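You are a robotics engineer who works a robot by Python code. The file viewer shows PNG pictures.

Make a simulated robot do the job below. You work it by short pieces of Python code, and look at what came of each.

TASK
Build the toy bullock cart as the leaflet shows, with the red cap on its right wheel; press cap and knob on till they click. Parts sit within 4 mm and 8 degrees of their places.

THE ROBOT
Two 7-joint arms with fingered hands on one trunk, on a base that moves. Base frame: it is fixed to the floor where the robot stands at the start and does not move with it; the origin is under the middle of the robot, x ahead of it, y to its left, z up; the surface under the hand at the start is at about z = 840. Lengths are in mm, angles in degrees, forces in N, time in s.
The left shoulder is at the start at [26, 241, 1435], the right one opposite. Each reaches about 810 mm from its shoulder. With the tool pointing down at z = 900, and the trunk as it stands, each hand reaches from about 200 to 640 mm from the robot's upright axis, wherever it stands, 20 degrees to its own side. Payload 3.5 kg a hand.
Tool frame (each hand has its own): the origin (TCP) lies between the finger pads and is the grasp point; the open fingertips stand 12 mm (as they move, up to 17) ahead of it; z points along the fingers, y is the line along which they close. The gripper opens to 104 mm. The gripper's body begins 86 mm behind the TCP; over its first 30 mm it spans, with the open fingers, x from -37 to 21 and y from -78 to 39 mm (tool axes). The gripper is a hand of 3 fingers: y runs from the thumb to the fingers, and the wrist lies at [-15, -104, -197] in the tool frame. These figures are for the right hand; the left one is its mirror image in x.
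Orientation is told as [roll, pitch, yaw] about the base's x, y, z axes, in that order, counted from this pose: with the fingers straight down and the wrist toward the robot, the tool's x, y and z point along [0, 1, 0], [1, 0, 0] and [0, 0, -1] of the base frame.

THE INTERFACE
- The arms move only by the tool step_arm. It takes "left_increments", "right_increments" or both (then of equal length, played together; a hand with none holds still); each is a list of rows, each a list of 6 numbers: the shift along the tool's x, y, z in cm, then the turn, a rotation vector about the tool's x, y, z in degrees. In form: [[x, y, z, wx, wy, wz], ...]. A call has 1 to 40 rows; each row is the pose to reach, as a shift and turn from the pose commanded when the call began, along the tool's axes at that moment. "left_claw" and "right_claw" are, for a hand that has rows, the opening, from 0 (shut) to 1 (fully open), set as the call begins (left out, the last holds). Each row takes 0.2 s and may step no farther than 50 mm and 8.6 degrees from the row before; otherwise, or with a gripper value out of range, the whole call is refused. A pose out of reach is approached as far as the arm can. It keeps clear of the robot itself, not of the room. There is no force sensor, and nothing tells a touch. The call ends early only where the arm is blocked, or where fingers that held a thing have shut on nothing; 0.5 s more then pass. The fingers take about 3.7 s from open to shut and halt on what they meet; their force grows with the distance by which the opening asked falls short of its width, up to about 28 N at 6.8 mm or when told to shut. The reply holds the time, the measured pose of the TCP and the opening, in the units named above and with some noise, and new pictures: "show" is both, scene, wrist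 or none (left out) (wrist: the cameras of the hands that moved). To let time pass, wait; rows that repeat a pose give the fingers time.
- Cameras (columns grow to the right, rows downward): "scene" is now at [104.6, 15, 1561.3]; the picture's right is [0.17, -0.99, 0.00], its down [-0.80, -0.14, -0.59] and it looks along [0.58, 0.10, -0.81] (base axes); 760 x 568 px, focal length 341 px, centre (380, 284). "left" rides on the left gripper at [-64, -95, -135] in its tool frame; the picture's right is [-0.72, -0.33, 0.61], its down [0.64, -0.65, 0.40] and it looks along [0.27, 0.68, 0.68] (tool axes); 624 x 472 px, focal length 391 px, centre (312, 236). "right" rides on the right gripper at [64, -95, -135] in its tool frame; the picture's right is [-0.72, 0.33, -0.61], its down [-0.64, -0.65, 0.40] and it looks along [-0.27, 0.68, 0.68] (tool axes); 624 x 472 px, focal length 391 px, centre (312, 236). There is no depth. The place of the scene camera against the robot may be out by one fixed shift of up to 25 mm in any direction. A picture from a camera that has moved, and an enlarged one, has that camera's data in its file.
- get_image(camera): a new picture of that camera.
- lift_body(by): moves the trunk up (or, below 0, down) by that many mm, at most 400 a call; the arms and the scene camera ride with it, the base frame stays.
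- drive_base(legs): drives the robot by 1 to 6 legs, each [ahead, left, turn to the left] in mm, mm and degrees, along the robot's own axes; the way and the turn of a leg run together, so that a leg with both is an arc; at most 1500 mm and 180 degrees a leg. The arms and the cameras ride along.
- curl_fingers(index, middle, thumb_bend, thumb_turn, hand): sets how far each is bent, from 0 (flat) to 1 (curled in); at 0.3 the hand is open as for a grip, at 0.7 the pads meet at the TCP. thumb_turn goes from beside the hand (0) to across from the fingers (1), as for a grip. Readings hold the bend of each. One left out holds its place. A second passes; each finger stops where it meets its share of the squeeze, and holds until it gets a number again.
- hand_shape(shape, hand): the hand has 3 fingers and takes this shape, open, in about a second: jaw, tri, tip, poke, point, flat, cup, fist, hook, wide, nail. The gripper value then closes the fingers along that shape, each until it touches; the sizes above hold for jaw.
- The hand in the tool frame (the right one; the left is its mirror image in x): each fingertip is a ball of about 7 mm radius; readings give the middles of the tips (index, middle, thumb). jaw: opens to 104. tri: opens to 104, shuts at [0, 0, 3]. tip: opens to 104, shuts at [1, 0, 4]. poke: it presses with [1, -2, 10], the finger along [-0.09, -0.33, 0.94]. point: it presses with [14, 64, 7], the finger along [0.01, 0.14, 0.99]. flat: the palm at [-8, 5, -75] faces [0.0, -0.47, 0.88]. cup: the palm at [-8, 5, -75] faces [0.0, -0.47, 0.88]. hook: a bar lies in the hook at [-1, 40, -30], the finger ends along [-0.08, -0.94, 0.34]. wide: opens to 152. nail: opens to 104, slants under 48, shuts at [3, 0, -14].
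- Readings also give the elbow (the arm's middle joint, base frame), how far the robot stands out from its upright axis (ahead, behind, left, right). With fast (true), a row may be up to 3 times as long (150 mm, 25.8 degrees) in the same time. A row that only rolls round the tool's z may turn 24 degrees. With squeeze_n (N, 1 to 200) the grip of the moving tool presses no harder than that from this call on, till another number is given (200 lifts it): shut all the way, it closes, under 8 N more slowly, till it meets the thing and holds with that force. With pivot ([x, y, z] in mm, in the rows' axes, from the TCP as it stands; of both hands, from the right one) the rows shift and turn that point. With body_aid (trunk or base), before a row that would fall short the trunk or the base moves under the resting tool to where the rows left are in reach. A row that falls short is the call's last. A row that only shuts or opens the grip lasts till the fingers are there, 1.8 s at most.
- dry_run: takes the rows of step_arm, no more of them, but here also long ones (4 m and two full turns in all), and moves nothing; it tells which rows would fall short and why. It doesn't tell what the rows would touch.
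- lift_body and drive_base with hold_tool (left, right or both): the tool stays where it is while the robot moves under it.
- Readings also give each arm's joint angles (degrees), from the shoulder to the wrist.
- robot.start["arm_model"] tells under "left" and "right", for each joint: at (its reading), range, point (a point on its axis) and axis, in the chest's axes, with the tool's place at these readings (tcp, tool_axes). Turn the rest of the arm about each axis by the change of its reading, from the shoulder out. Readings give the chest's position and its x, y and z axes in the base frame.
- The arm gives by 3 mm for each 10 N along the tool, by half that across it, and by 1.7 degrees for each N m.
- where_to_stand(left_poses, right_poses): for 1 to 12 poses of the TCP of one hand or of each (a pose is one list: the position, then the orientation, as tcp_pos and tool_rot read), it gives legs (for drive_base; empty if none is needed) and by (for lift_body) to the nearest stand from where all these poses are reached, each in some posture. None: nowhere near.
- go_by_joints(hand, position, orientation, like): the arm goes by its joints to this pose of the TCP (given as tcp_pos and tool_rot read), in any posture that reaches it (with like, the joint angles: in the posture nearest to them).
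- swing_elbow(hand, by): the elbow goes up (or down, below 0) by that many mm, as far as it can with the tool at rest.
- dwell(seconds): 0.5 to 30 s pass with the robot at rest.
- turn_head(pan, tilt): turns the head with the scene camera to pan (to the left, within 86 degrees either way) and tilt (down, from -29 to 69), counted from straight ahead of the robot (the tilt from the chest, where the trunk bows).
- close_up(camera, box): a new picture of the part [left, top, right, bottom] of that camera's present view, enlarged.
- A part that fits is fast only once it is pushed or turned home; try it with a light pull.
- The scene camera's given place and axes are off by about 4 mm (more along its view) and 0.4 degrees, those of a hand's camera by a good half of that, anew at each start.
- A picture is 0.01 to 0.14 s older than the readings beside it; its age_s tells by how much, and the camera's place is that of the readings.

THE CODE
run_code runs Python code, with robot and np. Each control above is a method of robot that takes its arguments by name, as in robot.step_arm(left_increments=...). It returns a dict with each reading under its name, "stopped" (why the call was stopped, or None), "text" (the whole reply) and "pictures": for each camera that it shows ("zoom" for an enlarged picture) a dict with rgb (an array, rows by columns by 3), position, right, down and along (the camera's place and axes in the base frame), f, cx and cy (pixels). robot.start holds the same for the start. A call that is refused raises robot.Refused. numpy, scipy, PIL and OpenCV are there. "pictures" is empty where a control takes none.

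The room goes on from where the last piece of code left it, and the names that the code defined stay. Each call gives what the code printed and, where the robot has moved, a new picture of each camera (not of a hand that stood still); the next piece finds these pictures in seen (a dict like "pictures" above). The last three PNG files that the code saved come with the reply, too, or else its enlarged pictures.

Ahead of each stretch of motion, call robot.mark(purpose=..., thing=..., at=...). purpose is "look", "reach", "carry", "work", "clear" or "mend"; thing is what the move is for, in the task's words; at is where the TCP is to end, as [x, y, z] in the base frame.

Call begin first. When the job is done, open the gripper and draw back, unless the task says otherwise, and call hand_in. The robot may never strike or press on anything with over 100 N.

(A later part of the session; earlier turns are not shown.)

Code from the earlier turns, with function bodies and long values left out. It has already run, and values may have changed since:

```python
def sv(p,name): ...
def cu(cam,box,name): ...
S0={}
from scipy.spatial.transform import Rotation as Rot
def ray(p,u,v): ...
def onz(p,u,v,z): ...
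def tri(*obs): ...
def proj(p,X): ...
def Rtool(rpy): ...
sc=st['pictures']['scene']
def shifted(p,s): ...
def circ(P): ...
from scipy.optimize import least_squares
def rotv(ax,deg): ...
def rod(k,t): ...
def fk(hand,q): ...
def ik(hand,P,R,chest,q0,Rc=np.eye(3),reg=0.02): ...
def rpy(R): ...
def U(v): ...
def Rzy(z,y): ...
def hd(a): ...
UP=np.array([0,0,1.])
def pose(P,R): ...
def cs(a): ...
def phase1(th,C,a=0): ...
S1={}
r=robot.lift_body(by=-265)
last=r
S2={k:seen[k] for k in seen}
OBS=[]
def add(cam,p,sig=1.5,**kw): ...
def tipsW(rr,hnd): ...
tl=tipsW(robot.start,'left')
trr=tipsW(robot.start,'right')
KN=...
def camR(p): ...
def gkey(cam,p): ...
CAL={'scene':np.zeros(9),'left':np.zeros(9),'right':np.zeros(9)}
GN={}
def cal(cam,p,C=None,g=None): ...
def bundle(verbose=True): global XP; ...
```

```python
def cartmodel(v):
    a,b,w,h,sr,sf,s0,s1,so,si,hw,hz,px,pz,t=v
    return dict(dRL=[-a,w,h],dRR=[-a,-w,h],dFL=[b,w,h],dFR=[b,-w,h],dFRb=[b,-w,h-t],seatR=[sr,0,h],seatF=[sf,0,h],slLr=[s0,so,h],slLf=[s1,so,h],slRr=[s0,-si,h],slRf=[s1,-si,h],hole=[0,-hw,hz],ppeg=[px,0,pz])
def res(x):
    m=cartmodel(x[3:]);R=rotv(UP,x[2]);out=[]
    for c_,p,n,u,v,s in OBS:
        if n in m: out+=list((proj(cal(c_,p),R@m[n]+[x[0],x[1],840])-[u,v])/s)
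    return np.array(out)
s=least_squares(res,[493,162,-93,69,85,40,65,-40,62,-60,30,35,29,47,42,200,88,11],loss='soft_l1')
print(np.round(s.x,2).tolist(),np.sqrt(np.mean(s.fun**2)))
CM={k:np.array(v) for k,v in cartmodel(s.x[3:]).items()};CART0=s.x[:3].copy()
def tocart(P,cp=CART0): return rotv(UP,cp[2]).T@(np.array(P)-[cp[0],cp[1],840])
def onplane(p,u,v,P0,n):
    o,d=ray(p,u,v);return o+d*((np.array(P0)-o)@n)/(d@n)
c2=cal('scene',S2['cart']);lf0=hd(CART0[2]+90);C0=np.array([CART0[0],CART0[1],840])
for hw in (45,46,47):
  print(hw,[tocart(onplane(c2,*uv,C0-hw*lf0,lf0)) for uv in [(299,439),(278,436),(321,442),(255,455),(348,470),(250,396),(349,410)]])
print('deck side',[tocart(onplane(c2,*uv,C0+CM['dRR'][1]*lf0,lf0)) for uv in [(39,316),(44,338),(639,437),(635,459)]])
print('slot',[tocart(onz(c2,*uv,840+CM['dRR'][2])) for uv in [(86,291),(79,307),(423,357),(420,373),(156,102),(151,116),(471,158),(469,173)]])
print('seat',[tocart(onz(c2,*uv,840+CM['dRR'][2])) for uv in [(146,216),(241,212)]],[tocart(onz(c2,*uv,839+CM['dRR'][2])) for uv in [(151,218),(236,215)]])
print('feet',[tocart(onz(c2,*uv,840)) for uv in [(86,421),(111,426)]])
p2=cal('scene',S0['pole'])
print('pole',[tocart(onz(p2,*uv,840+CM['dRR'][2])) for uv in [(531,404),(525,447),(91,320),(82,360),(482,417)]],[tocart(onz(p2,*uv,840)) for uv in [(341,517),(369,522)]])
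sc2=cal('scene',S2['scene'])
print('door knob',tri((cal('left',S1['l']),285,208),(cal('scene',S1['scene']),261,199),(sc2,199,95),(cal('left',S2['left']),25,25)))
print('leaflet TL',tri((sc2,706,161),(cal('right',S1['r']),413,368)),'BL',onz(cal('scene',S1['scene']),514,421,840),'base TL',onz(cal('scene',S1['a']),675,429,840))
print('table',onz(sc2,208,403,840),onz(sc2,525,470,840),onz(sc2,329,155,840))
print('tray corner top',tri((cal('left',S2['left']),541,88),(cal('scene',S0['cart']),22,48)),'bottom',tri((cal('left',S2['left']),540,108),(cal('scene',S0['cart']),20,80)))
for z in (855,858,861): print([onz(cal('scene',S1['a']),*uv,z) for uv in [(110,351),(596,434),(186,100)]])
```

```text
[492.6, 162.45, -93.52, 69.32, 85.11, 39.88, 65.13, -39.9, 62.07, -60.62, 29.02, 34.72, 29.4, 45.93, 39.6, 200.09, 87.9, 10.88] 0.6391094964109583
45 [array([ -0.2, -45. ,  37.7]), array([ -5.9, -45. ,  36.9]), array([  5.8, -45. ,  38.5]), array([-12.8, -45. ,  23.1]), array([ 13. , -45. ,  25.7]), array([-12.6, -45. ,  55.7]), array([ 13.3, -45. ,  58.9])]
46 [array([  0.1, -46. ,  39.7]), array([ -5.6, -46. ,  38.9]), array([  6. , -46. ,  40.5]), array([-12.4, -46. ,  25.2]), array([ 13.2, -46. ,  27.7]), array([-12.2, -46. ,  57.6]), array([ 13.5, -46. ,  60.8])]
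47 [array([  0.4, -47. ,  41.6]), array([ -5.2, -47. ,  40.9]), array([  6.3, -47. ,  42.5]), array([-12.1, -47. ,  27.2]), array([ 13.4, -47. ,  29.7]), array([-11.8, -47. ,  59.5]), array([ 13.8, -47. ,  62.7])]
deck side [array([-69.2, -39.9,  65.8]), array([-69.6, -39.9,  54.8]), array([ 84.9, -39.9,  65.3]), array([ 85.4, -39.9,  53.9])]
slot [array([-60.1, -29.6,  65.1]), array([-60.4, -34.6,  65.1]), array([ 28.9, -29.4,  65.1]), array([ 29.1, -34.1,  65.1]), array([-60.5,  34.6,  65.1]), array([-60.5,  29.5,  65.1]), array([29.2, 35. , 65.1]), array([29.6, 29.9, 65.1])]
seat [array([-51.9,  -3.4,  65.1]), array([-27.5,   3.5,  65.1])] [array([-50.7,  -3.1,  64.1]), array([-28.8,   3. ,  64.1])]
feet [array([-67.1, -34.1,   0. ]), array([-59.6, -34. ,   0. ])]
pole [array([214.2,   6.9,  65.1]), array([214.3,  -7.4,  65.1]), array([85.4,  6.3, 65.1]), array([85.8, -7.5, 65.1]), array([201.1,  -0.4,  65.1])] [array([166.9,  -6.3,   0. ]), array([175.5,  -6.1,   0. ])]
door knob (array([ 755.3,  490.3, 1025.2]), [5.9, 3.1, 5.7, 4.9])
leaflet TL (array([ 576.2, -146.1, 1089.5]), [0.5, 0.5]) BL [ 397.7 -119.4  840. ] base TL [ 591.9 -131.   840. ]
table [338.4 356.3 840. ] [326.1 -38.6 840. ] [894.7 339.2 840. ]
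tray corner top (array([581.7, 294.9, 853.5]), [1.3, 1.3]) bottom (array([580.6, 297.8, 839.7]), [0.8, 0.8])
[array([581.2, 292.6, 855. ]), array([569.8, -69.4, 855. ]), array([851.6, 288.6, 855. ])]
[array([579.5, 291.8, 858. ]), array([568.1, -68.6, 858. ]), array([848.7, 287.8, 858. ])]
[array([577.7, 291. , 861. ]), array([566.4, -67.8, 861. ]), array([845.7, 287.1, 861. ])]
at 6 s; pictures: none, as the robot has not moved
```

```python
print(S1['l']['position']-robot.start['pictures']['left']['position'],S1['r']['position']-robot.start['pictures']['right']['position'],S1['scene']['position']-sc['position'])
for i in range(3):
    print(robot.get_image(camera='left')['pictures']['left']['position'],S2['left']['position'],S2['lt']['position'])
from scipy.spatial.transform import Slerp, RotationSpline
from scipy.interpolate import PchipInterpolator
CMD={}
def reset_cmd(r,hands=('left','right')):
    for h_ in hands: CMD[h_]=(np.array(r[h_+'_tcp_pos'],float),Rtool(r[h_+'_tool_rot']))
reset_cmd(last)
def ang(Ra,Rb): return np.degrees(Rot.from_matrix(Ra.T@Rb).magnitude())
def dense(wps,blend=0.35,n=60):
    # polyline in pose space with rounded corners
    Ps=[np.array(w[0],float) for w in wps];sl=Slerp(range(len(wps)),Rot.from_matrix([w[1] for w in wps]))
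    t=np.linspace(0,len(wps)-1,n*(len(wps)-1)+1)
    P=np.array([np.interp(t,range(len(wps)),[p[i] for p in Ps]) for i in range(3)]).T
    Q=sl(t).as_quat()
    for i in range(1,len(Q)):
        if Q[i]@Q[i-1]<0: Q[i]*=-1
    Y=np.c_[P,Q]
    for j in range(1,len(wps)-1):
        k=int(n*(wps[j][2] if len(wps[j])>2 else blend))
        if k<1: continue
        i=j*n;u=np.linspace(0,1,2*k+1)[:,None]
        Y[i-k:i+k+1]=(1-u)**2*Y[i-k]+2*u*(1-u)*Y[i]+u**2*Y[i+k]
    return Y[:,:3],Rot.from_quat(Y[:,3:])
def plen(P,R,v,w):
    d=np.linalg.norm(np.diff(P,axis=0),axis=1)/v;a_=np.degrees((R[:-1].inv()*R[1:]).magnitude())/w
    return np.r_[0,np.cumsum(np.maximum(d,a_)+1e-9)]
def plan(L=None,R=None,v=38,w=7.5,nmin=1):
    D={h_:dense([CMD[h_]]+list(wp)) for h_,wp in (('left',L),('right',R)) if wp}
    S={h_:plen(*D[h_],v,w) for h_ in D};tot=max(s[-1] for s in S.values())
    N=max(nmin,int(np.ceil(tot)))
    while True:
        i=np.arange(N);wt=np.minimum(1,np.minimum((i+1)/2.0,(N-i)/2.6))
        if wt.sum()>=tot: break
        N+=1
    fr=np.cumsum(wt)/wt.sum();out={}
    for h_ in D:
        s=S[h_];ss=np.clip(fr*s[-1],0,s[-1]);P,Rr=D[h_]
        out[h_]=list(zip(np.array([np.interp(ss,s,P[:,i]) for i in range(3)]).T,Slerp(s,Rr)(ss).as_matrix()))
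    return out
def rows(h_,ps):
    P0,R0=CMD[h_]
    return [[round(float(x),4) for x in np.r_[R0.T@(P-P0)/10,np.degrees(Rot.from_matrix(R0.T@R).as_rotvec())]] for P,R in ps]
def check(pl,every=2):
    ch=np.array(last['chest position']);Rc=np.array(last['chest axes']).T
    for h_,ps in pl.items():
        q=np.array(last[h_+'_joint angles']);print(h_,len(ps),'rows')
        for i,(P,R) in enumerate(ps):
            q,er,J=ik(h_,P,R,ch,q,Rc)
            if i%every==every-1 or i==len(ps)-1: print('  ',i,P,'q',np.round(q).astype(int),round(er,1),'elb',np.round(J[3]),'wr',np.round(J[5]))
    print(robot.dry_run(**{h_+'_increments':rows(h_,ps) for h_,ps in pl.items()})['text'])
HIST=[]
def go(pl,show='none',**kw):
    global last
    r=robot.step_arm(**{h_+'_increments':rows(h_,ps) for h_,ps in pl.items()},show=show,**kw)
    for h_,ps in pl.items(): CMD[h_]=ps[-1]
    last=r
    if r['stopped']: print('STOPPED',r['stopped'])
    known=('time_s','left_','right_','trunk','robot x','stands','chest','head')
    for l in r['text'].split('\n'):
        if not l.startswith(known): print('!!',l)
    for h_ in ('left','right'):
        P,R=CMD[h_];dP=np.array(r[h_+'_tcp_pos'])-P;dR=np.degrees(Rot.from_matrix(Rtool(r[h_+'_tool_rot'])@R.T).as_rotvec())
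        HIST.append((r['time_s'],h_,P,R,dP,dR))
        print(h_,'cmd',P,'err',dP,dR,'gap',r[h_+'_finger_gap'],end=' ')
        print(*(('tips',r[h_+'_fingertips'],'q',np.round(r[h_+'_joint angles']),'elb',r[h_+'_elbow']) if h_ in pl else ()))
    print('t',r['time_s'],'chest',r['chest position'])
    return r
def cartP(p,cp): return rotv(UP,cp[2])@np.array(p,float)+[cp[0],cp[1],840]
def Rgrip(th,lean=12):
    c_,s_=cs(lean);return Rzy(-UP*c_-hd(th)*s_,hd(th+90))
GR=np.array([62,0,60.0])   # where the tip middles meet the deck edge
def Pgrip(cp,dz=0,dx=0): return cartP(GR+[dx,0,dz],cp)-7.5*Rgrip(cp[2])[:,2]
AX=np.array([730.6,100.8,903.])
Rax=Rzy(hd(-80)*cs(15)[0]-UP*cs(15)[1],hd(10))
Pax=AX-4*Rax[:,2]
Lw=[([570,400,960],Slerp([0,1],Rot.from_matrix([CMD['left'][1],Rax]))(0.3).as_matrix()),(Pax-75*hd(-80)+[0,0,70],Rax)]
Rw=[(Pgrip(CART0,0,40),Rgrip(CART0[2],8)),(Pgrip(CART0),Rgrip(CART0[2]))]
pl=plan(L=Lw,R=Rw);check(pl)
```

```text
[72.8 99.2  0.4] [ 73.  100.1   0. ] [72.4 98.3  0.1]
[ 432.2  370.3 1025.5] [ 432.2  370.3 1025.5] [ 432.2  370.3 1025.5]
[ 432.2  370.3 1025.5] [ 432.2  370.3 1025.5] [ 432.2  370.3 1025.5]
[ 432.2  370.3 1025.5] [ 432.2  370.3 1025.5] [ 432.2  370.3 1025.5]
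left 12 rows
   1 [546.3 417.4 923.6] q [ 20  44   3 125  47 -88  29] 0.0 elb [218. 551. 962.] wr [ 438.  466. 1113.]
   3 [577.7 385.1 954.7] q [ 27  39   4 119  53 -87  33] 0.0 elb [249. 530. 954.] wr [ 463.  475. 1125.]
   5 [615.4 331.5 964.3] q [ 31  30   2 113  54 -81  37] 0.0 elb [274. 491. 937.] wr [ 495.  456. 1106.]
   7 [654.8 272.2 968.1] q [ 33  20  -1 105  53 -72  39] 0.0 elb [293. 442. 921.] wr [ 528.  424. 1073.]
   9 [694.2 212.7 971.9] q [ 36  10  -2  95  53 -61  38] 0.0 elb [308. 389. 914.] wr [ 561.  381. 1034.]
   11 [716.9 178.5 974. ] q [ 37   4  -2  88  56 -54  35] 0.0 elb [317. 358. 916.] wr [ 580.  352. 1011.]
right 12 rows
   1 [485.7  35.1 889.3] q [  20  -11  -30  129  -20 -113   18] 0.0 elb [231. -70. 885.] wr [ 397.   15. 1094.]
   3 [485.9  44.8 896.5] q [  19  -12  -31  130  -21 -112   20] 0.0 elb [226. -64. 885.] wr [ 390.   18. 1097.]
   5 [486.2  55.6 903.6] q [  19  -13  -32  131  -22 -110   23] 0.0 elb [222. -59. 885.] wr [ 383.   22. 1099.]
   7 [487.   72.  907.3] q [  18  -15  -33  130  -23 -108   25] 0.0 elb [218. -51. 887.] wr [ 380.   32. 1099.]
   9 [488.1  89.1 907.3] q [  18  -16  -34  129  -23 -106   27] 0.0 elb [215. -43. 889.] wr [ 381.   43. 1098.]
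   11 [488.7  99.  907.3] q [  17  -17  -35  128  -24 -105   28] 0.0 elb [214. -38. 890.] wr [ 381.   50. 1097.]
every row is in reach
left fingertips at the last pose, as now bent (base frame): [[774.0, 185.0, 978.0], [775.0, 189.0, 961.0], [658.0, 167.0, 972.0]]
right fingertips at the last pose, as now bent (base frame): [[548.0, 101.0, 906.0], [548.0, 85.0, 901.0], [431.0, 103.0, 906.0]]
at 6 s; pictures: scene
```

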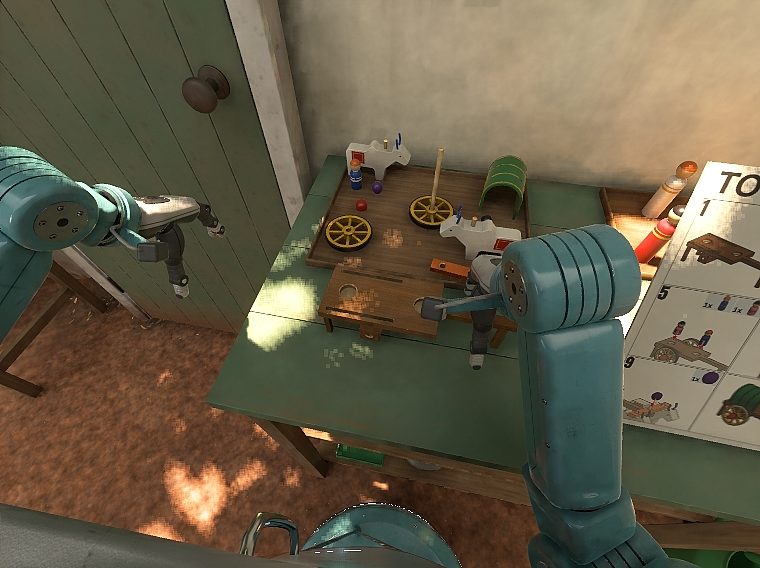

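```python
AXT=Rax.T@UP   # axle direction (to tip) in left tool frame
def Lins(cp,pitch,d):
    # axle points to the cart's right; d = distance of grip point from cart centre
    fw=hd(cp[2]);lf=hd(cp[2]+90);c_,s_=cs(pitch)
    y=fw*c_+UP*s_;dn=-UP*c_+fw*s_
    R=Rzy(dn*cs(15)[0]-lf*cs(15)[1],y)
    return cartP([0,d,42],cp)-4*R[:,2],R
def Lpush(cp,d,tilt=25,yaw=0):
    lf=hd(cp[2]+90+yaw);R=Rzy(-lf*cs(tilt)[0]-UP*cs(tilt)[1],hd(cp[2]+yaw));return cartP([0,d,42],cp),R
def Rside(cp,d,tilt=12):
    lf=hd(cp[2]+90);R=Rzy(lf*cs(tilt)[0]-UP*cs(tilt)[1],hd(cp[2]));return cartP([0,-d,42],cp),R
def dr(h_,ps):
    print(h_,robot.dry_run(**{h_+'_increments':rows(h_,ps)})['text'].split('\n'+h_+' fingertips')[0])
    ch=np.array(last['chest position']);Rc=np.array(last['chest axes']).T;q=np.array(last[h_+'_joint angles']);prev=CMD[h_]
    for P,R in ps:
        Pd,Rd=dense([prev,(P,R)],n=5)
        for i in range(1,6): q,er,J=ik(h_,Pd[i],Rd[i].as_matrix(),ch,q,Rc)
        prev=(P,R);print('  ',np.array(P),'q',np.round(q).astype(int),round(er,1),'elb',np.round(J[3]),'wr',np.round(J[5]))
for cp in ([495,180,-15],[490,185,-22]):
    print(cp,'prop',cartP([171,0,0],cp),'tip',cartP([214,0,0],cp),'wheel front',cartP([43,62,0],cp),'deck FL',cartP([85,40,0],cp))
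    dr('left',[Lw[1],(Pax,Rax),(Pax+[0,0,70],Rax),Lins(cp,15,140),Lins(cp,15,76),Lpush(cp,150),Lpush(cp,76)])
    dr('right',[Rw[1],(Pgrip(cp,30),Rgrip(cp[2])),(Pgrip(cp),Rgrip(cp[2])),(np.array([653,240,858]),Rtool([0,0,30])),(np.array([728,232,858]),Rtool([0,0,30])),Rside(cp,100),Rside(cp,60)])
```

```text
[495, 180, -15] prop [660.2 135.7 840. ] tip [701.7 124.6 840. ] wheel front [552.6 228.8 840. ] deck FL [587.5 196.6 840. ]
left every row is in reach
   [716.9 178.5 974. ] q [ 37   3  -1  88  55 -55  35] 0.0 elb [317. 357. 916.] wr [ 580.  352. 1011.]
   [729.9 104.6 904. ] q [ 37  -4  -6  72  57 -42  23] 0.0 elb [317. 313. 916.] wr [593. 278. 941.]
   [729.9 104.6 974. ] q [ 40  -5  -6  82  46 -50  37] 0.0 elb [329. 310. 925.] wr [ 593.  278. 1011.]
   [530.5 316.5 885.7] q [  7  34   0 131  45 -67  13] 0.0 elb [168. 507. 916.] wr [ 403.  418. 1039.]
   [514.  254.7 885.7] q [  8  26 -10 136  31 -72  19] 0.0 elb [175. 469. 895.] wr [ 387.  357. 1039.]
   [533.8 324.9 882. ] q [ 16  27  11  94  92 -80   4] 0.0 elb [209. 480. 906.] wr [481. 531. 952.]
   [514.7 253.4 882. ] q [ 11  21   5 105  84 -74  11] 0.0 elb [189. 451. 889.] wr [462. 459. 952.]
right right hand would fall short: row 5 (row 5: joint 2 at its end (1 is at the shoulder); short by 16.0 mm and 0.0 degrees; another posture of the arm reaches the last pose; with body_aid the robot looks for a place from which the rows are in reach)
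   [488.7  99.  907.3] q [  19  -15  -36  128  -22 -106   30] 0.0 elb [220. -46. 889.] wr [ 381.   50. 1097.]
   [556.4 163.5 937.3] q [  53  -16  -18   82   38 -106  -29] 0.0 elb [368. -51. 978.] wr [ 583.   48. 1127.]
   [556.4 163.5 907.3] q [  50  -15  -19   81   38 -103  -31] 0.0 elb [359. -55. 966.] wr [ 583.   48. 1097.]
   [653 240 858] q [ 57 -22 -37  57   6 -71  15] 0.0 elb [ 369.  -13. 1003.] wr [ 570.  175. 1055.]
   [728 232 858] q [ 86 -22 -89  19  70 -42  17] 9.7 elb [ 411.   -2. 1106.] wr [ 634.  159. 1053.]
   [469.1  83.4 882. ] q [ -4  28 -35 126  -5 -19 102] 0.0 elb [ 110. -267.  895.] wr [317. -79. 908.]
   [479.5 122.  882. ] q [  0  20 -39 122  -8 -22 100] 0.0 elb [ 124. -230.  879.] wr [328. -40. 908.]
[490, 185, -22] prop [648.5 120.9 840. ] tip [688.4 104.8 840. ] wheel front [553.1 226.4 840. ] deck FL [583.8 190.2 840. ]
left every row is in reach
   [716.9 178.5 974. ] q [ 37   3  -1  88  55 -55  35] 0.0 elb [317. 357. 916.] wr [ 580.  352. 1011.]
   [729.9 104.6 904. ] q [ 37  -4  -6  72  57 -42  23] 0.0 elb [317. 313. 916.] wr [593. 278. 941.]
   [729.9 104.6 974. ] q [ 40  -5  -6  82  46 -50  37] 0.0 elb [329. 310. 925.] wr [ 593.  278. 1011.]
   [541.9 316.1 885.7] q [ 11  35  -1 125  54 -67   5] 0.0 elb [187. 513. 922.] wr [ 428.  433. 1039.]
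   [517.9 256.8 885.7] q [ 11  29  -8 132  41 -70  12] 0.0 elb [185. 482. 903.] wr [ 404.  373. 1039.]
   [546.2 324.1 882. ] q [ 24  28   6  84  94 -85  -1] 0.0 elb [246. 483. 919.] wr [519. 535. 952.]
   [518.5 255.5 882. ] q [ 17  23   3  98  89 -79   7] 0.0 elb [216. 459. 898.] wr [491. 466. 952.]
right right hand would fall short: row 5 (row 5: joint 2 at its end (1 is at the shoulder); short by 14.0 mm and 0.0 degrees; another posture of the arm reaches the last pose; with body_aid the robot looks for a place from which the rows are in reach)
   [488.7  99.  907.3] q [  19  -15  -36  128  -22 -106   30] 0.0 elb [220. -46. 889.] wr [ 381.   50. 1097.]
   [548.9 161.2 937.3] q [  49  -16  -19   89   34 -106  -22] 0.0 elb [355. -52. 964.] wr [ 561.   43. 1127.]
   [548.9 161.2 907.3] q [  46  -15  -20   88   34 -102  -25] 0.0 elb [344. -57. 952.] wr [ 561.   43. 1097.]
   [653 240 858] q [ 57 -22 -37  57   6 -71  15] 0.0 elb [ 369.  -13. 1003.] wr [ 570.  175. 1055.]
   [728 232 858] q [ 86 -22 -89  19  70 -42  17] 9.7 elb [ 411.   -2. 1106.] wr [ 634.  159. 1053.]
   [452.5  92.3 882. ] q [-11  21 -36 128 -26 -22 112] 0.0 elb [  71. -232.  890.] wr [282. -50. 908.]
   [467.5 129.4 882. ] q [ -7  14 -40 124 -27 -25 110] 0.0 elb [  90. -198.  876.] wr [297. -13. 908.]
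at 6 s; pictures: scene
```

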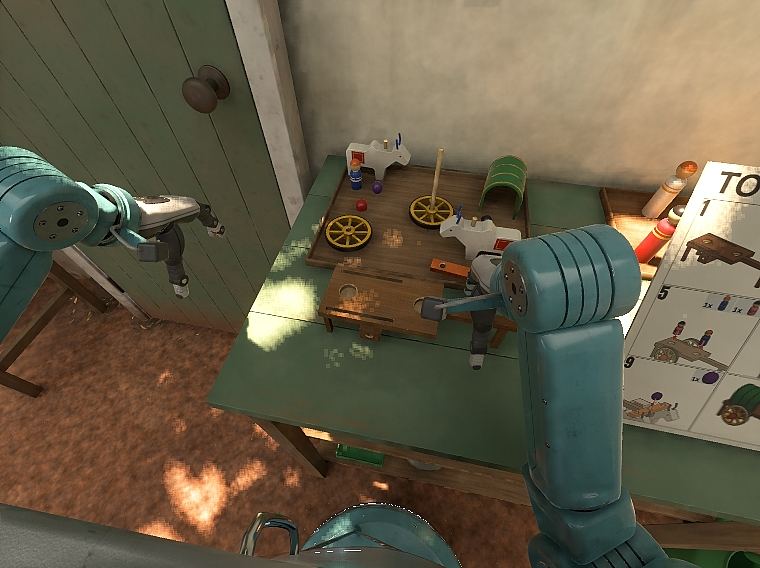

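```python
Rax=Rzy(hd(-88)*cs(15)[0]-UP*cs(15)[1],hd(2));Pax=AX-6*Rax[:,2]
def slp(Ra,Rb,t): return Slerp([0,1],Rot.from_matrix([Ra,Rb]))(t).as_matrix()
Lw=[([570,400,960],slp(CMD['left'][1],Rax,.3)),(Pax-110*hd(-88)+[-25,0,65],slp(CMD['left'][1],Rax,.88)),(Pax-40*hd(-88)+[0,0,25],Rax)]
Rw=[(Pgrip(CART0,0,40),Rgrip(CART0[2],8)),(Pgrip(CART0),Rgrip(CART0[2]))]
robot.mark(purpose='reach',thing='cart body and wheel with axle',at=Pgrip(CART0).tolist())
r=go(plan(L=Lw,R=Rw),left_claw=0.35,right_claw=0.93)
```

```text
!! left joints allow a turn about the tool's z of: [40.0, -90.0]
!! right joints allow a turn about the tool's z of: [10.0, -260.0]
left cmd [729.  146.6 929.6] err [ 0.8  1.2 -1.4] [-0.1 -0.  -0.4] gap 35.6 tips [[-6.5, 25.0, 4.2], [10.9, 25.5, 4.0], [-0.4, -25.7, 3.6]] q [ 45.  11. -18.  69.  80. -44.  20.] elb [343.1, 390.0, 940.1]
right cmd [488.7  99.  907.3] err [ 0.3 -0.1  1.4] [-0.1  0.1 -0.4] gap 96.1 tips [[5.6, 51.3, 5.2], [-11.5, 55.3, 3.0], [-0.1, -56.3, 2.5]] q [  31.   -2.  -45.  128.   -8. -111.   50.] elb [280.8, -113.7, 892.7]
t 8.8 chest [129.9, 98.9, 1170.7]
at 9 s; pictures: scene, right, left
```

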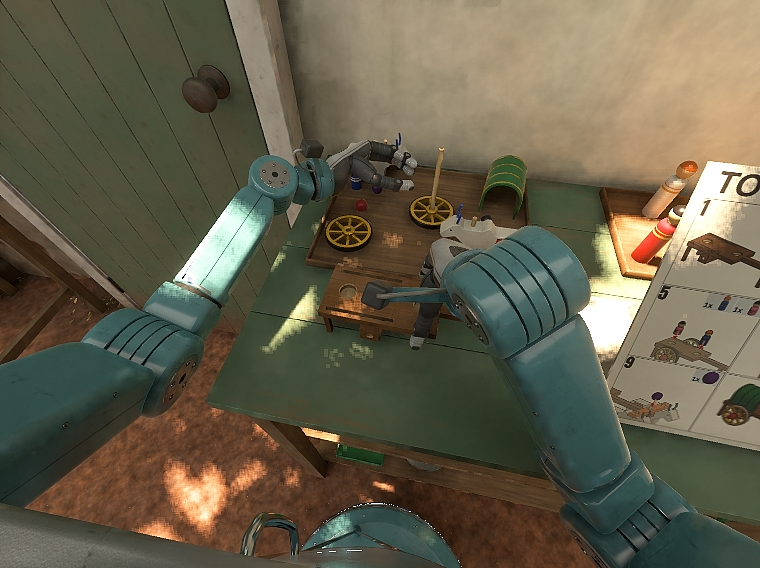

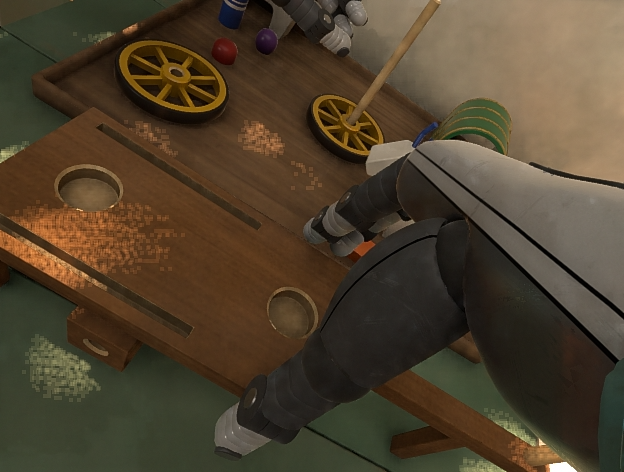

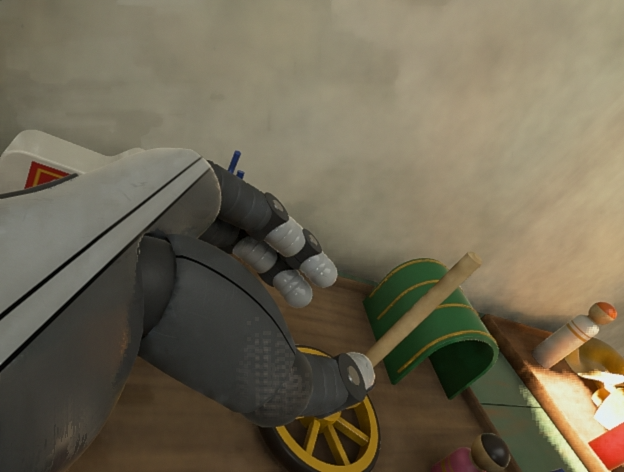

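```python
S3=dict(seen)
S3['r1']=cu('right',[0,80,400,382],'a.png')
S3['l1']=cu('left',[270,210,540,414],'b.png')
S3['r2']=cu('right',[100,0,460,272],'c.png')
for k,cam,ns in (('r1','right',['dRL','seatR','seatF','slLr','slLf','slRf','hole']),('l1','left',['axt','canL','canR']),('r2','right',['axt','axb','hub','cap','knob'])):
    print(k,{n:proj(cal(cam,S3[k]),XP[n]) for n in ns})
print([proj(cal('left',S3['l1']),t) for t in tipsW(last,'left')])
print([proj(cal('right',S3['r2']),t) for t in tipsW(last,'left')])
```

```text
r1 {'dRL': array([139.7,  42.9]), 'seatR': array([133.4, 169.8]), 'seatF': array([452.2, 365. ]), 'slLr': array([153.4,  66.4]), 'slLf': array([406.2, 226.6]), 'slRf': array([298. , 389.3]), 'hole': array([142.1, 421.9])}
l1 {'axt': array([484.9, 103.8]), 'canL': array([284.2, 399.9]), 'canR': array([419.9, 436.4])}
r2 {'axt': array([582.7,  -1.3]), 'axb': array([431.4, 213.3]), 'hub': array([129.1, 124.7]), 'cap': array([212.6,  89.2]), 'knob': array([286.2,  71.1])}
[array([134.6, 141.9]), array([ 73.7, 190.2]), array([211.3, 374.7])]
[array([448.6,  28.8]), array([423. ,  54.2]), array([418.2,  75.8])]
at 9 s; pictures: a.png, b.png, c.png
```

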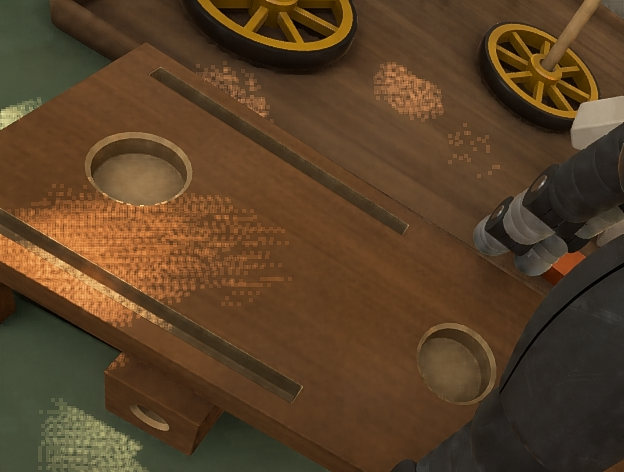

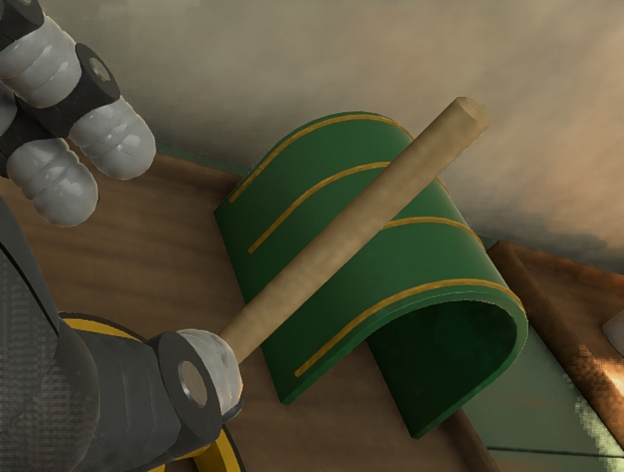

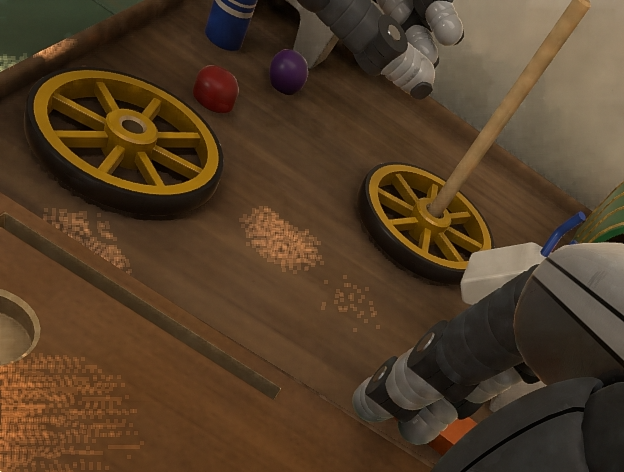

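```python
add('right',S3['r1'],dRL=(146,43),seatR=(138,168),seatF=(456,363),slLr=(160,67),slLf=(410,226),slRf=(303,387),hole=(150,417))
add('right',S3['r2'],axt=(584,2),axb=(434,211),hub=(132,125),cap=(216,89),knob=(288,71))
add('left',S3['l1'],2.5,axt=(474,110),canL=(286,404),canR=(418,438))
MOUNT={'left':dict(position=np.array([-64,-95,-135.]),along=U([.2690,.6833,.6787]),right=U([-.7193,-.3262,.6133])),'right':dict(position=np.array([64,-95,-135.]),along=U([-.2690,.6833,.6787]),right=U([-.7193,.3262,-.6133]))}
for m in MOUNT.values(): m['right']=U(m['right']-m['along']*(m['right']@m['along']));m['down']=np.cross(m['along'],m['right'])
def intool(cam,p):
    q=dict(p);q.update(MOUNT[cam]);return q
OWN=[('left',intool('left',S3['l1']),[-6.5,25,4.2],125,150,.8),('left',intool('left',S3['l1']),[10.9,25.5,4],67,195,.8),
('left',intool('left',S2['lt']),[-6.8,58.2,3.3],162,82,1),('left',intool('left',S2['lt']),[11.2,58.4,4.6],128,115,1),
('right',intool('right',S2['rt']),[5.5,58.1,3.2],243,71,1),('right',intool('right',S2['rt']),[-11.2,59.2,4],276,103,1)]
def bundle(verbose=True):
    global XP
    names=sorted({o[2] for o in OBS});groups=sorted({gkey(o[0],o[1]) for o in OBS+KN})
    x0=[]
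    for n in names: x0+=list(tri(*[(cal(o[0],o[1]),o[3],o[4]) for o in OBS if o[2]==n])[0])
    cams=['scene','left','right'];nn=3*len(names)
    x0=np.r_[x0,np.concatenate([CAL[c] for c in cams]),np.zeros(6*len(groups))]
    pri=np.r_[[3,3,5,.3,.3,.3,12,12,12],[1.7,1.7,2.5,.2,.2,.2,.01,.01,.01]*2,np.concatenate([[.7,.7,.7,.13,.13,.13] if g_[0]!='scene' else [.5,.5,.5,.05,.05,.05] for g_ in groups])]
    def res(x):
        C={c:x[nn+9*i:nn+9*i+9] for i,c in enumerate(cams)};G={k:x[nn+27+6*i:nn+33+6*i] for i,k in enumerate(groups)}
        cache={};out=[]
        def cp(c,p):
            if id(p) not in cache: cache[id(p)]=cal(c,p,C[c],G[gkey(c,p)])
            return cache[id(p)]
        for c,p,n,u,v,s in OBS:
            i=names.index(n);out+=list((proj(cp(c,p),x[3*i:3*i+3])-[u,v])/s)
        for c,p,w,u,v,s in KN:
            o,d=ray(cp(c,p),u,v);e_=w-o;out+=list((e_-d*(e_@d))/s)
        for c,p,w,u,v,s in OWN:
            o,d=ray(cal(c,p,C[c],np.zeros(6)),u,v);e_=w-o;out+=list((e_-d*(e_@d))/s)
        return np.r_[out,x[nn:]/pri]
    s=least_squares(res,x0,loss='soft_l1',f_scale=1.5)
    x=s.x
    for i,c in enumerate(cams): CAL[c]=x[nn+9*i:nn+9*i+9]
    for i,k in enumerate(groups): GN[k]=x[nn+27+6*i:nn+33+6*i]
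    XP={n:x[3*i:3*i+3] for i,n in enumerate(names)}
    if verbose:
        print('rms',np.sqrt(np.mean(s.fun[:2*len(OBS)]**2)))
        for c in cams: print(c,np.round(CAL[c],2).tolist())
        for k in groups: print(k[0],np.round(GN[k],2).tolist())
        print('own',s.fun[2*len(OBS):2*len(OBS)+3*len(KN+OWN)].reshape(-1,3).round(1).tolist())
        for i,o in enumerate(OBS):
            if np.abs(s.fun[2*i:2*i+2]).max()>2.2: print('out',o[0],o[2:5],s.fun[2*i:2*i+2]*o[5])
bundle()
for n in ['axt','axb','hub','cap','seatR','seatF','hole','footRR','canL']: print(n,XP[n])
s=least_squares(res,s.x,loss='soft_l1');print(np.round(s.x,2).tolist())
CM={k:np.array(v) for k,v in cartmodel(s.x[3:]).items()};CART0=s.x[:3].copy()
def handfromcam(cam,p):
    q=cal(cam,p);m=cal(cam,intool(cam,p),None,np.zeros(6));R=camR(q)@camR(m).T;return q['position']-R@m['position'],R
for h_ in ('left','right'):
    P,R=handfromcam(h_,S3[h_]);print(h_,P-CMD[h_][0],np.degrees(Rot.from_matrix(R@CMD[h_][1].T).as_rotvec()))
```

```text
rms 0.3770891808080965
scene [-0.13, 0.44, 0.88, 0.23, 0.35, 0.33, -3.09, 1.59, -9.26]
left [-0.81, -3.12, 2.95, 0.02, -0.07, -0.01, -0.0, 0.0, -0.0]
right [2.54, 0.58, -0.59, -0.04, -0.17, 0.0, 0.0, -0.0, 0.0]
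left [0.12, 0.47, 0.03, -0.05, -0.05, -0.04]
left [-0.21, -0.06, -0.07, -0.02, -0.01, 0.03]
right [0.0, 0.16, 0.01, 0.07, -0.05, 0.04]
right [-0.39, 0.31, 0.11, 0.01, -0.05, -0.03]
right [0.61, -0.78, 0.16, -0.07, 0.04, -0.01]
scene [-0.03, -0.05, 0.04, 0.01, 0.01, -0.0]
scene [0.02, -0.03, 0.04, 0.0, 0.01, 0.0]
scene [0.01, 0.08, -0.09, -0.01, -0.01, 0.01]
own [[-0.2, 0.4, 0.1], [-0.2, 0.3, 0.1], [0.3, 0.5, 0.6], [0.4, -0.2, 0.3], [-0.8, 0.8, -0.3], [0.2, 0.4, -0.4], [-0.5, -0.1, 0.3], [0.0, -0.4, 0.4], [-0.3, -0.4, 0.3], [0.1, 0.1, -0.1]]
out scene ('dFR', 585, 418) [-3.5  0.5]
axt [732.1  99.4 980.9]
axb [731.8  99.4 859.6]
hub [654.6 238.8 860.2]
cap [729.8 230.8 851.4]
seatR [496.  201.1 905.1]
seatF [490.3  99.4 904.2]
hole [449.1 164.4 876.9]
footRR [464.5 230.3 839.1]
canL [756.3  10.6 844.1]
[493.71, 161.62, -93.58, 68.84, 85.52, 39.9, 64.86, -39.57, 62.36, -60.11, 29.33, 34.75, 29.39, 44.66, 36.88, 200.53, 87.97, 10.76]
left [ 2.6  1.6 -1.7] [-0.  -0.1 -0.4]
right [1.1 1.  0.9] [-0.2 -0.1 -0.3]
at 9 s; pictures: none, as the robot has not moved
```

```python
def adj(h_,dP,dR=(0,0,0)):
    P,R=CMD[h_];CMD[h_]=(P+np.array(dP,float),Rot.from_rotvec(np.radians(dR)).as_matrix()@R)
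adj('left',[1.3,1.0,-1.0],[0,0,-.2]);adj('right',[.5,.4,.8],[0,0,-.2])
GR=np.array([62,0,59.8])
def Pgrip(cp,dz=0,dx=0): return cartP(GR+[dx,0,dz],cp)-4*Rgrip(cp[2])[:,2]
AX=np.array([731.9,99.4,902.]);Pax=AX-2.5*Rax[:,2]
robot.mark(purpose='reach',thing='wheel with axle and cart body',at=Pax.tolist())
r=go(plan(L=[(Pax-18*hd(-88)+[0,0,4],Rax),(Pax,Rax)],R=[(Pgrip(CART0),Rgrip(CART0[2]))],v=18),left_claw=0.26,right_claw=0.87)
def hold(hs,n=1): return {h_:[CMD[h_]]*n for h_ in hs}
r=go(hold(['left','right']),left_claw=0,right_claw=0)
```

```text
!! left joints allow a turn about the tool's z of: [0.0, -90.0]
!! right joints allow a turn about the tool's z of: [10.0, -260.0]
left cmd [731.8 101.8 902.6] err [-1.3 -0.8  0.6] [ 0.  -0.1  0.2] gap 26.2 tips [[-5.9, 21.6, 4.6], [10.9, 21.2, 3.3], [0.5, -21.8, 3.1]] q [ 45.   7. -23.  63.  81. -37.  17.] elb [350.8, 367.4, 941.2]
right cmd [489.8  98.9 903.7] err [ 1.9 -0.7  1.5] [-0.1  0.1 -0.3] gap 91.0 tips [[5.7, 52.5, 4.5], [-11.5, 52.2, 3.3], [-0.4, -52.9, 2.5]] q [  30.   -1.  -44.  127.   -8. -110.   50.] elb [278.1, -117.8, 890.6]
t 10.3 chest [129.8, 98.8, 1171.2]
!! left joints allow a turn about the tool's z of: [0.0, -90.0]
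!! right joints allow a turn about the tool's z of: [10.0, -260.0]
left cmd [731.8 101.8 902.6] err [-1.9 -0.5  2. ] [ 0.  -0.1  0.1] gap 1.3 tips [[-9.0, 8.5, 4.2], [11.3, 10.0, 3.9], [0.3, -6.1, 3.5]] q [ 45.   7. -23.  64.  81. -37.  17.] elb [349.5, 367.3, 939.6]
right cmd [489.8  98.9 903.7] err [ 1.8 -0.6  1.4] [-0.1  0.  -0.3] gap 76.2 tips [[5.5, 43.9, 4.3], [-10.7, 44.7, 4.7], [-0.1, -43.5, 3.1]] q [  30.   -1.  -45.  127.   -8. -110.   50.] elb [278.1, -117.8, 890.6]
t 12.2 chest [129.6, 98.8, 1171.3]
at 12 s; pictures: scene, right, left
```

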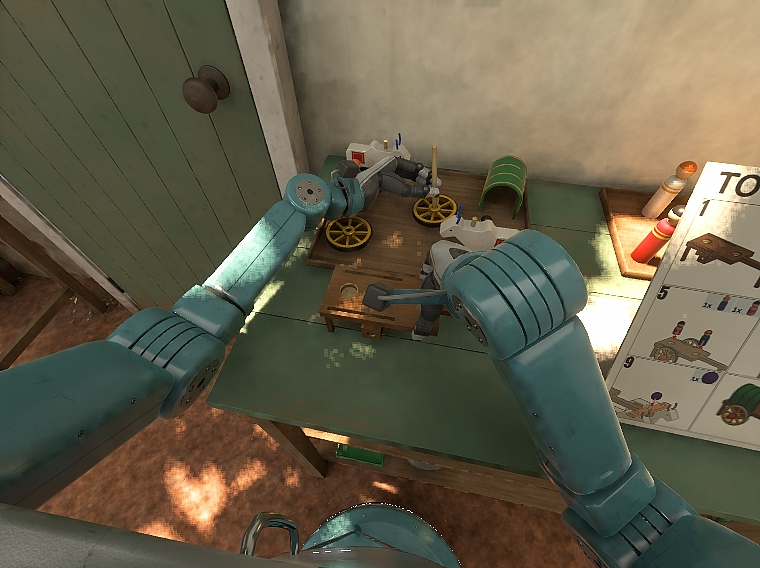

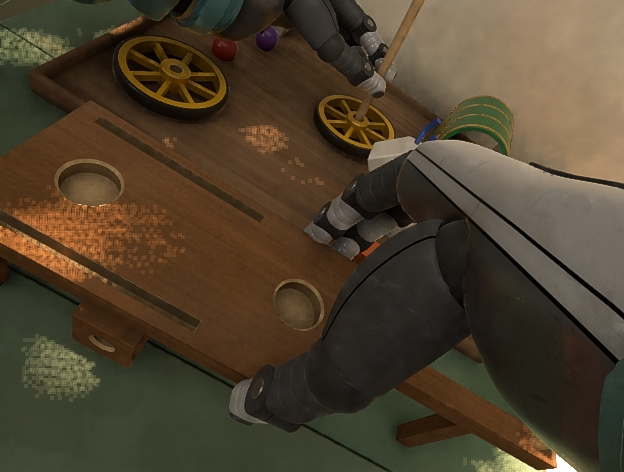

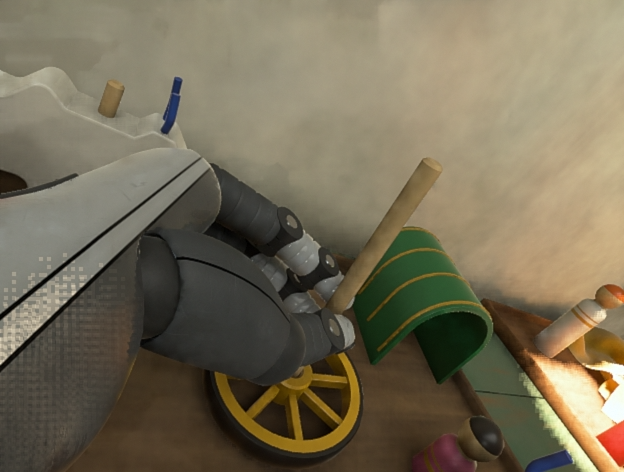

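```python
S4=dict(seen)
S4['s']=cu('scene',[375,137,501,232],'a.png')
S4['l']=cu('left',[190,140,620,465],'b.png')
S4['r']=cu('right',[260,0,480,166],'c.png')
print(last['left_bend'],last['right_bend'])
```

```text
[0.69, 0.68, 0.71, 1.0] [0.41, 0.41, 0.42, 0.99]
at 12 s; pictures: a.png, b.png, c.png
```

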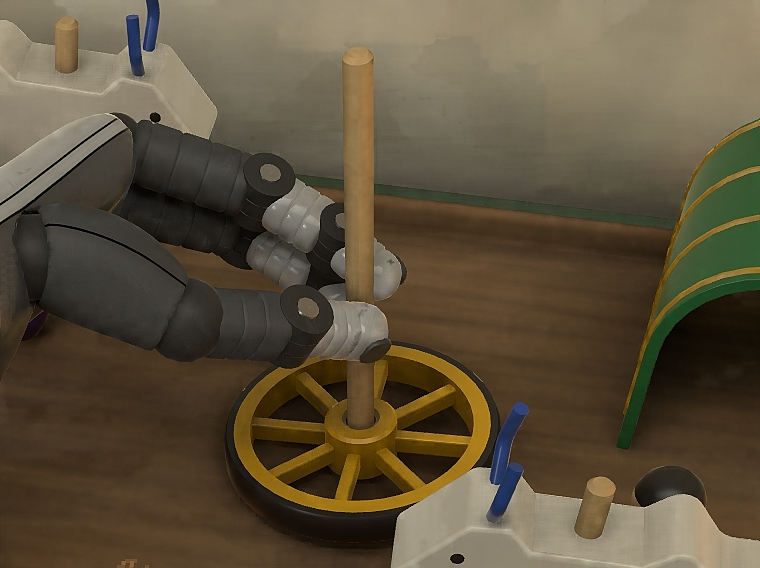

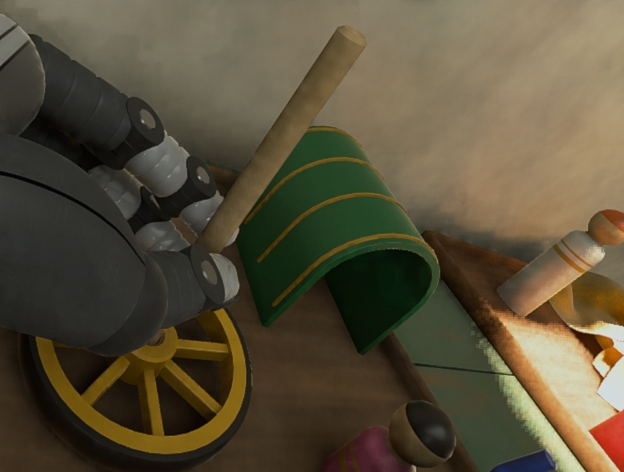

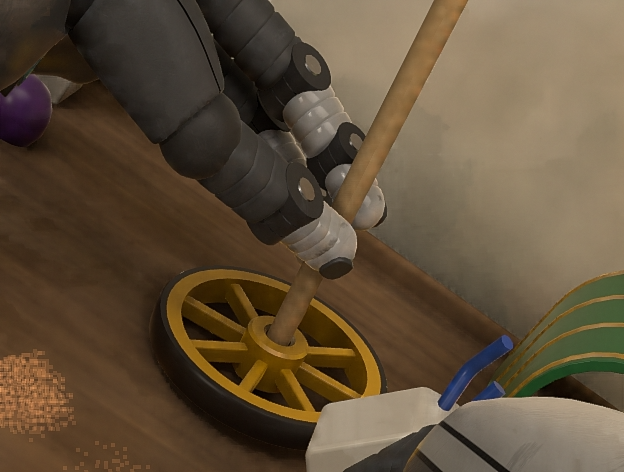

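```python
s4,l4,r4=cal('scene',S4['s']),cal('left',S4['l']),cal('right',S4['r'])
top,e1=tri((s4,358,52),(l4,351,37));base,e2=tri((s4,361,420),(r4,280,335));print(top,e1,base,e2,np.linalg.norm(top-base))
P,R=CMD['left'];print('tool',R.T@(top-P),R.T@(base-P),100*R.T@U(top-base))
print(proj(l4,base),proj(r4,top),proj(r4,.5*(top+base)))
```

```text
[736.9 110.8 983. ] [0.5, 0.5] [734.1  94.3 863.3] [0.3, 0.3] 120.89427060633112
tool [-75.4   5.4 -29.3] [36.1  2.  17.5] [-92.2   2.8 -38.7]
[151.1 341. ] [480.9 -56.3] [367.4 166. ]
at 12 s; pictures: none, as the robot has not moved
```

```python
robot.mark(purpose='carry',thing='wheel with axle',at=[525,310,886])
r=go(plan(L=[(Pax+[0,3,35],Rax)],v=16),squeeze_n=12)
S5={}
S5['s']=cu('scene',[375,117,501,212],'a.png')
S5['l']=cu('left',[190,140,620,465],'b.png')
```

```text
!! left joints allow a turn about the tool's z of: [0.0, -90.0]
left cmd [731.8 104.8 937.6] err [-1.9  0.9 -0.1] [ 0.  -0.2  0.2] gap 0.1 tips [[-6.0, 7.5, 2.7], [11.1, 2.8, 2.2], [0.1, -1.3, 1.7]] q [ 48.  12. -29.  70.  79. -35.  28.] elb [352.2, 389.6, 954.1]
right cmd [489.8  98.9 903.7] err [ 1.9 -0.7  1.4] [-0.1  0.1 -0.3] gap 75.3 
t 13.5 chest [129.8, 98.8, 1171.2]
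at 14 s; pictures: scene, left, a.png, b.png
```

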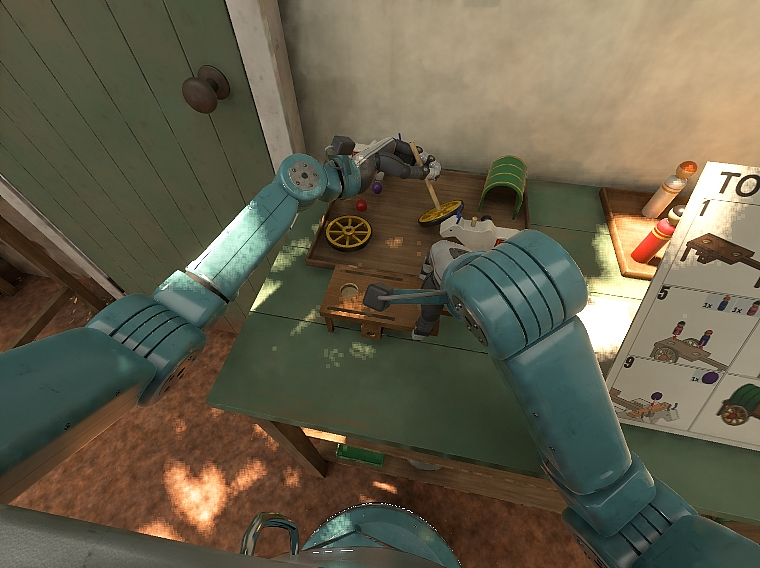

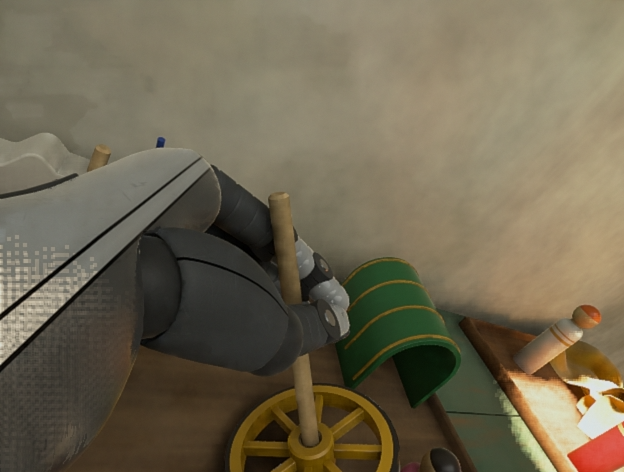

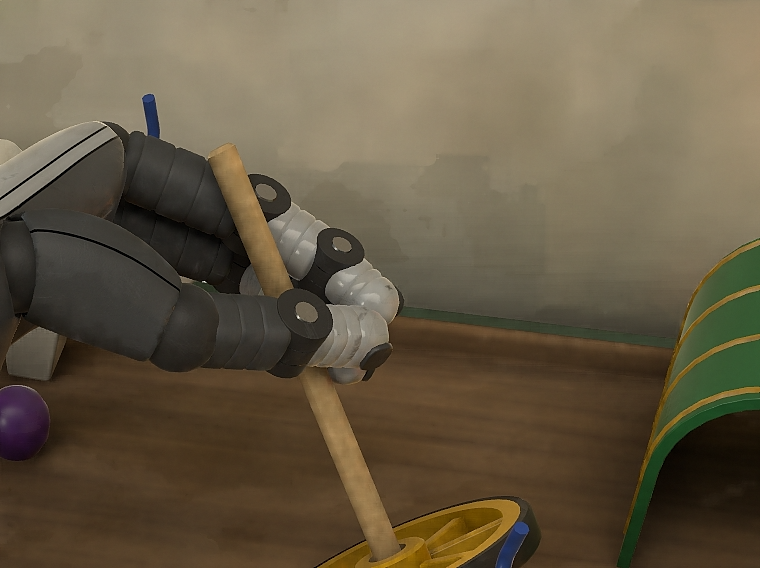

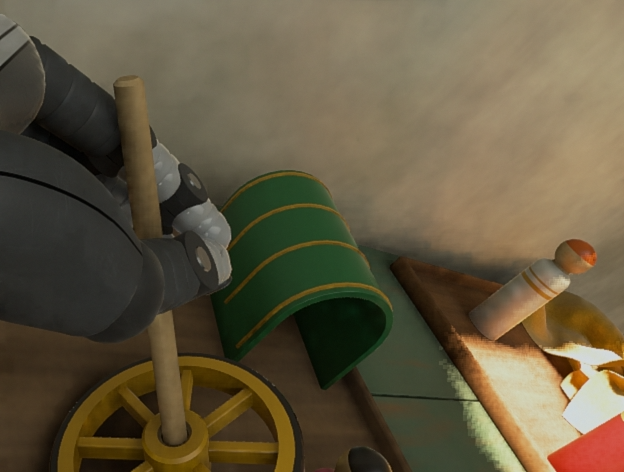

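```python
S5['s2']=cu('scene',[385,140,511,235],'a.png')
S5['r']=cu('right',[240,0,480,182],'b.png')
S5['l2']=cu('left',[240,250,400,371],'c.png')
s5,l5=cal('scene',S5['s']),cal('left',S5['l'])
top,e1=tri((s5,222,151),(l5,127,79));base,e2=tri((s5,387,551),(l5,175,433));print(top,e1,base,e2,np.linalg.norm(top-base))
P,R=CMD['left'];print('tool',R.T@(top-P),R.T@(base-P),100*R.T@U(top-base),100*U(top-base))
ax=U(top-base);cw=base-8.5*ax;low=cw+40*U(-UP+ax*ax[2])-4*ax;print('wheel centre',cw,'low',low)
print(last['left_bend'])
```

```text
[755.9 147.7 974.3] [0.9, 0.9] [708.6  87.3 881.7] [0.1, 0.1] 120.28250443491957
tool [-24.5  25.6 -50.1] [ 49.7 -23.8  30.7] [-61.7  41.  -67.1] [39.3 50.3 77. ]
wheel centre [705.3  83.  875.2] low [722.7 105.2 846.5]
[0.7, 0.71, 0.7, 1.0]
at 14 s; pictures: a.png, b.png, c.png
```

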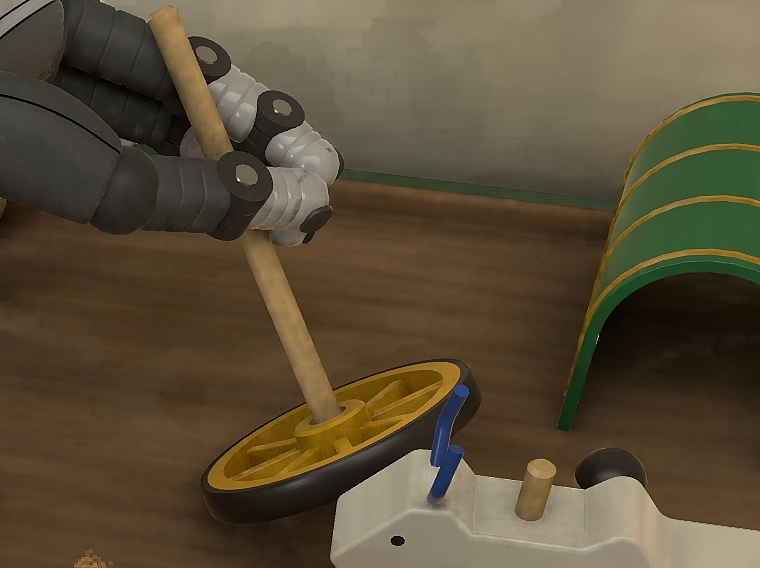

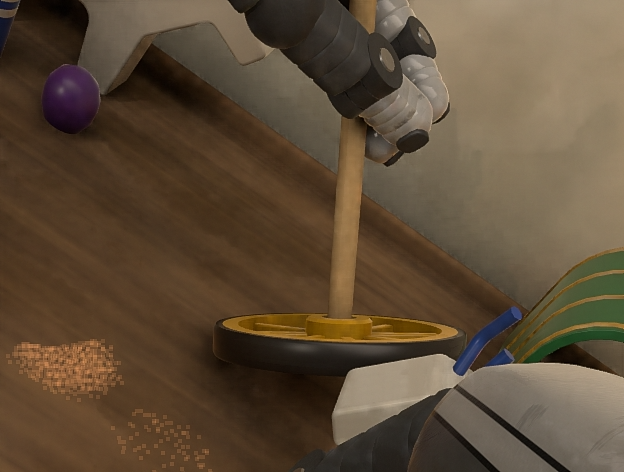

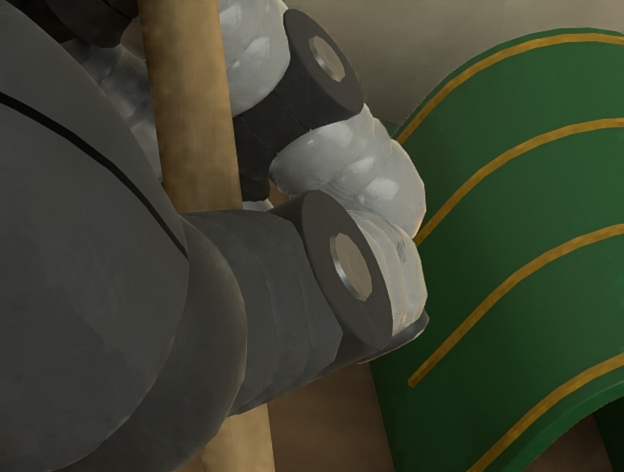

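```python
robot.mark(purpose='mend',thing='wheel with axle',at=[696,62,922])
r=robot.curl_fingers(middle=0.55,hand='left');last=r
print(r['left_fingertips'],r['left_bend'],r['time_s'],r['right_finger_gap'])
S6={}
S6['s']=cu('scene',[385,135,511,230],'a.png')
S6['l']=cu('left',[190,140,620,465],'b.png')
```

```text
[[-6.0, 7.5, 2.7], [10.8, 18.4, 3.0], [-0.7, -0.4, 1.3]] [0.7, 0.61, 0.7, 1.0] 14.8 75.4
at 15 s; pictures: scene, a.png, b.png
```

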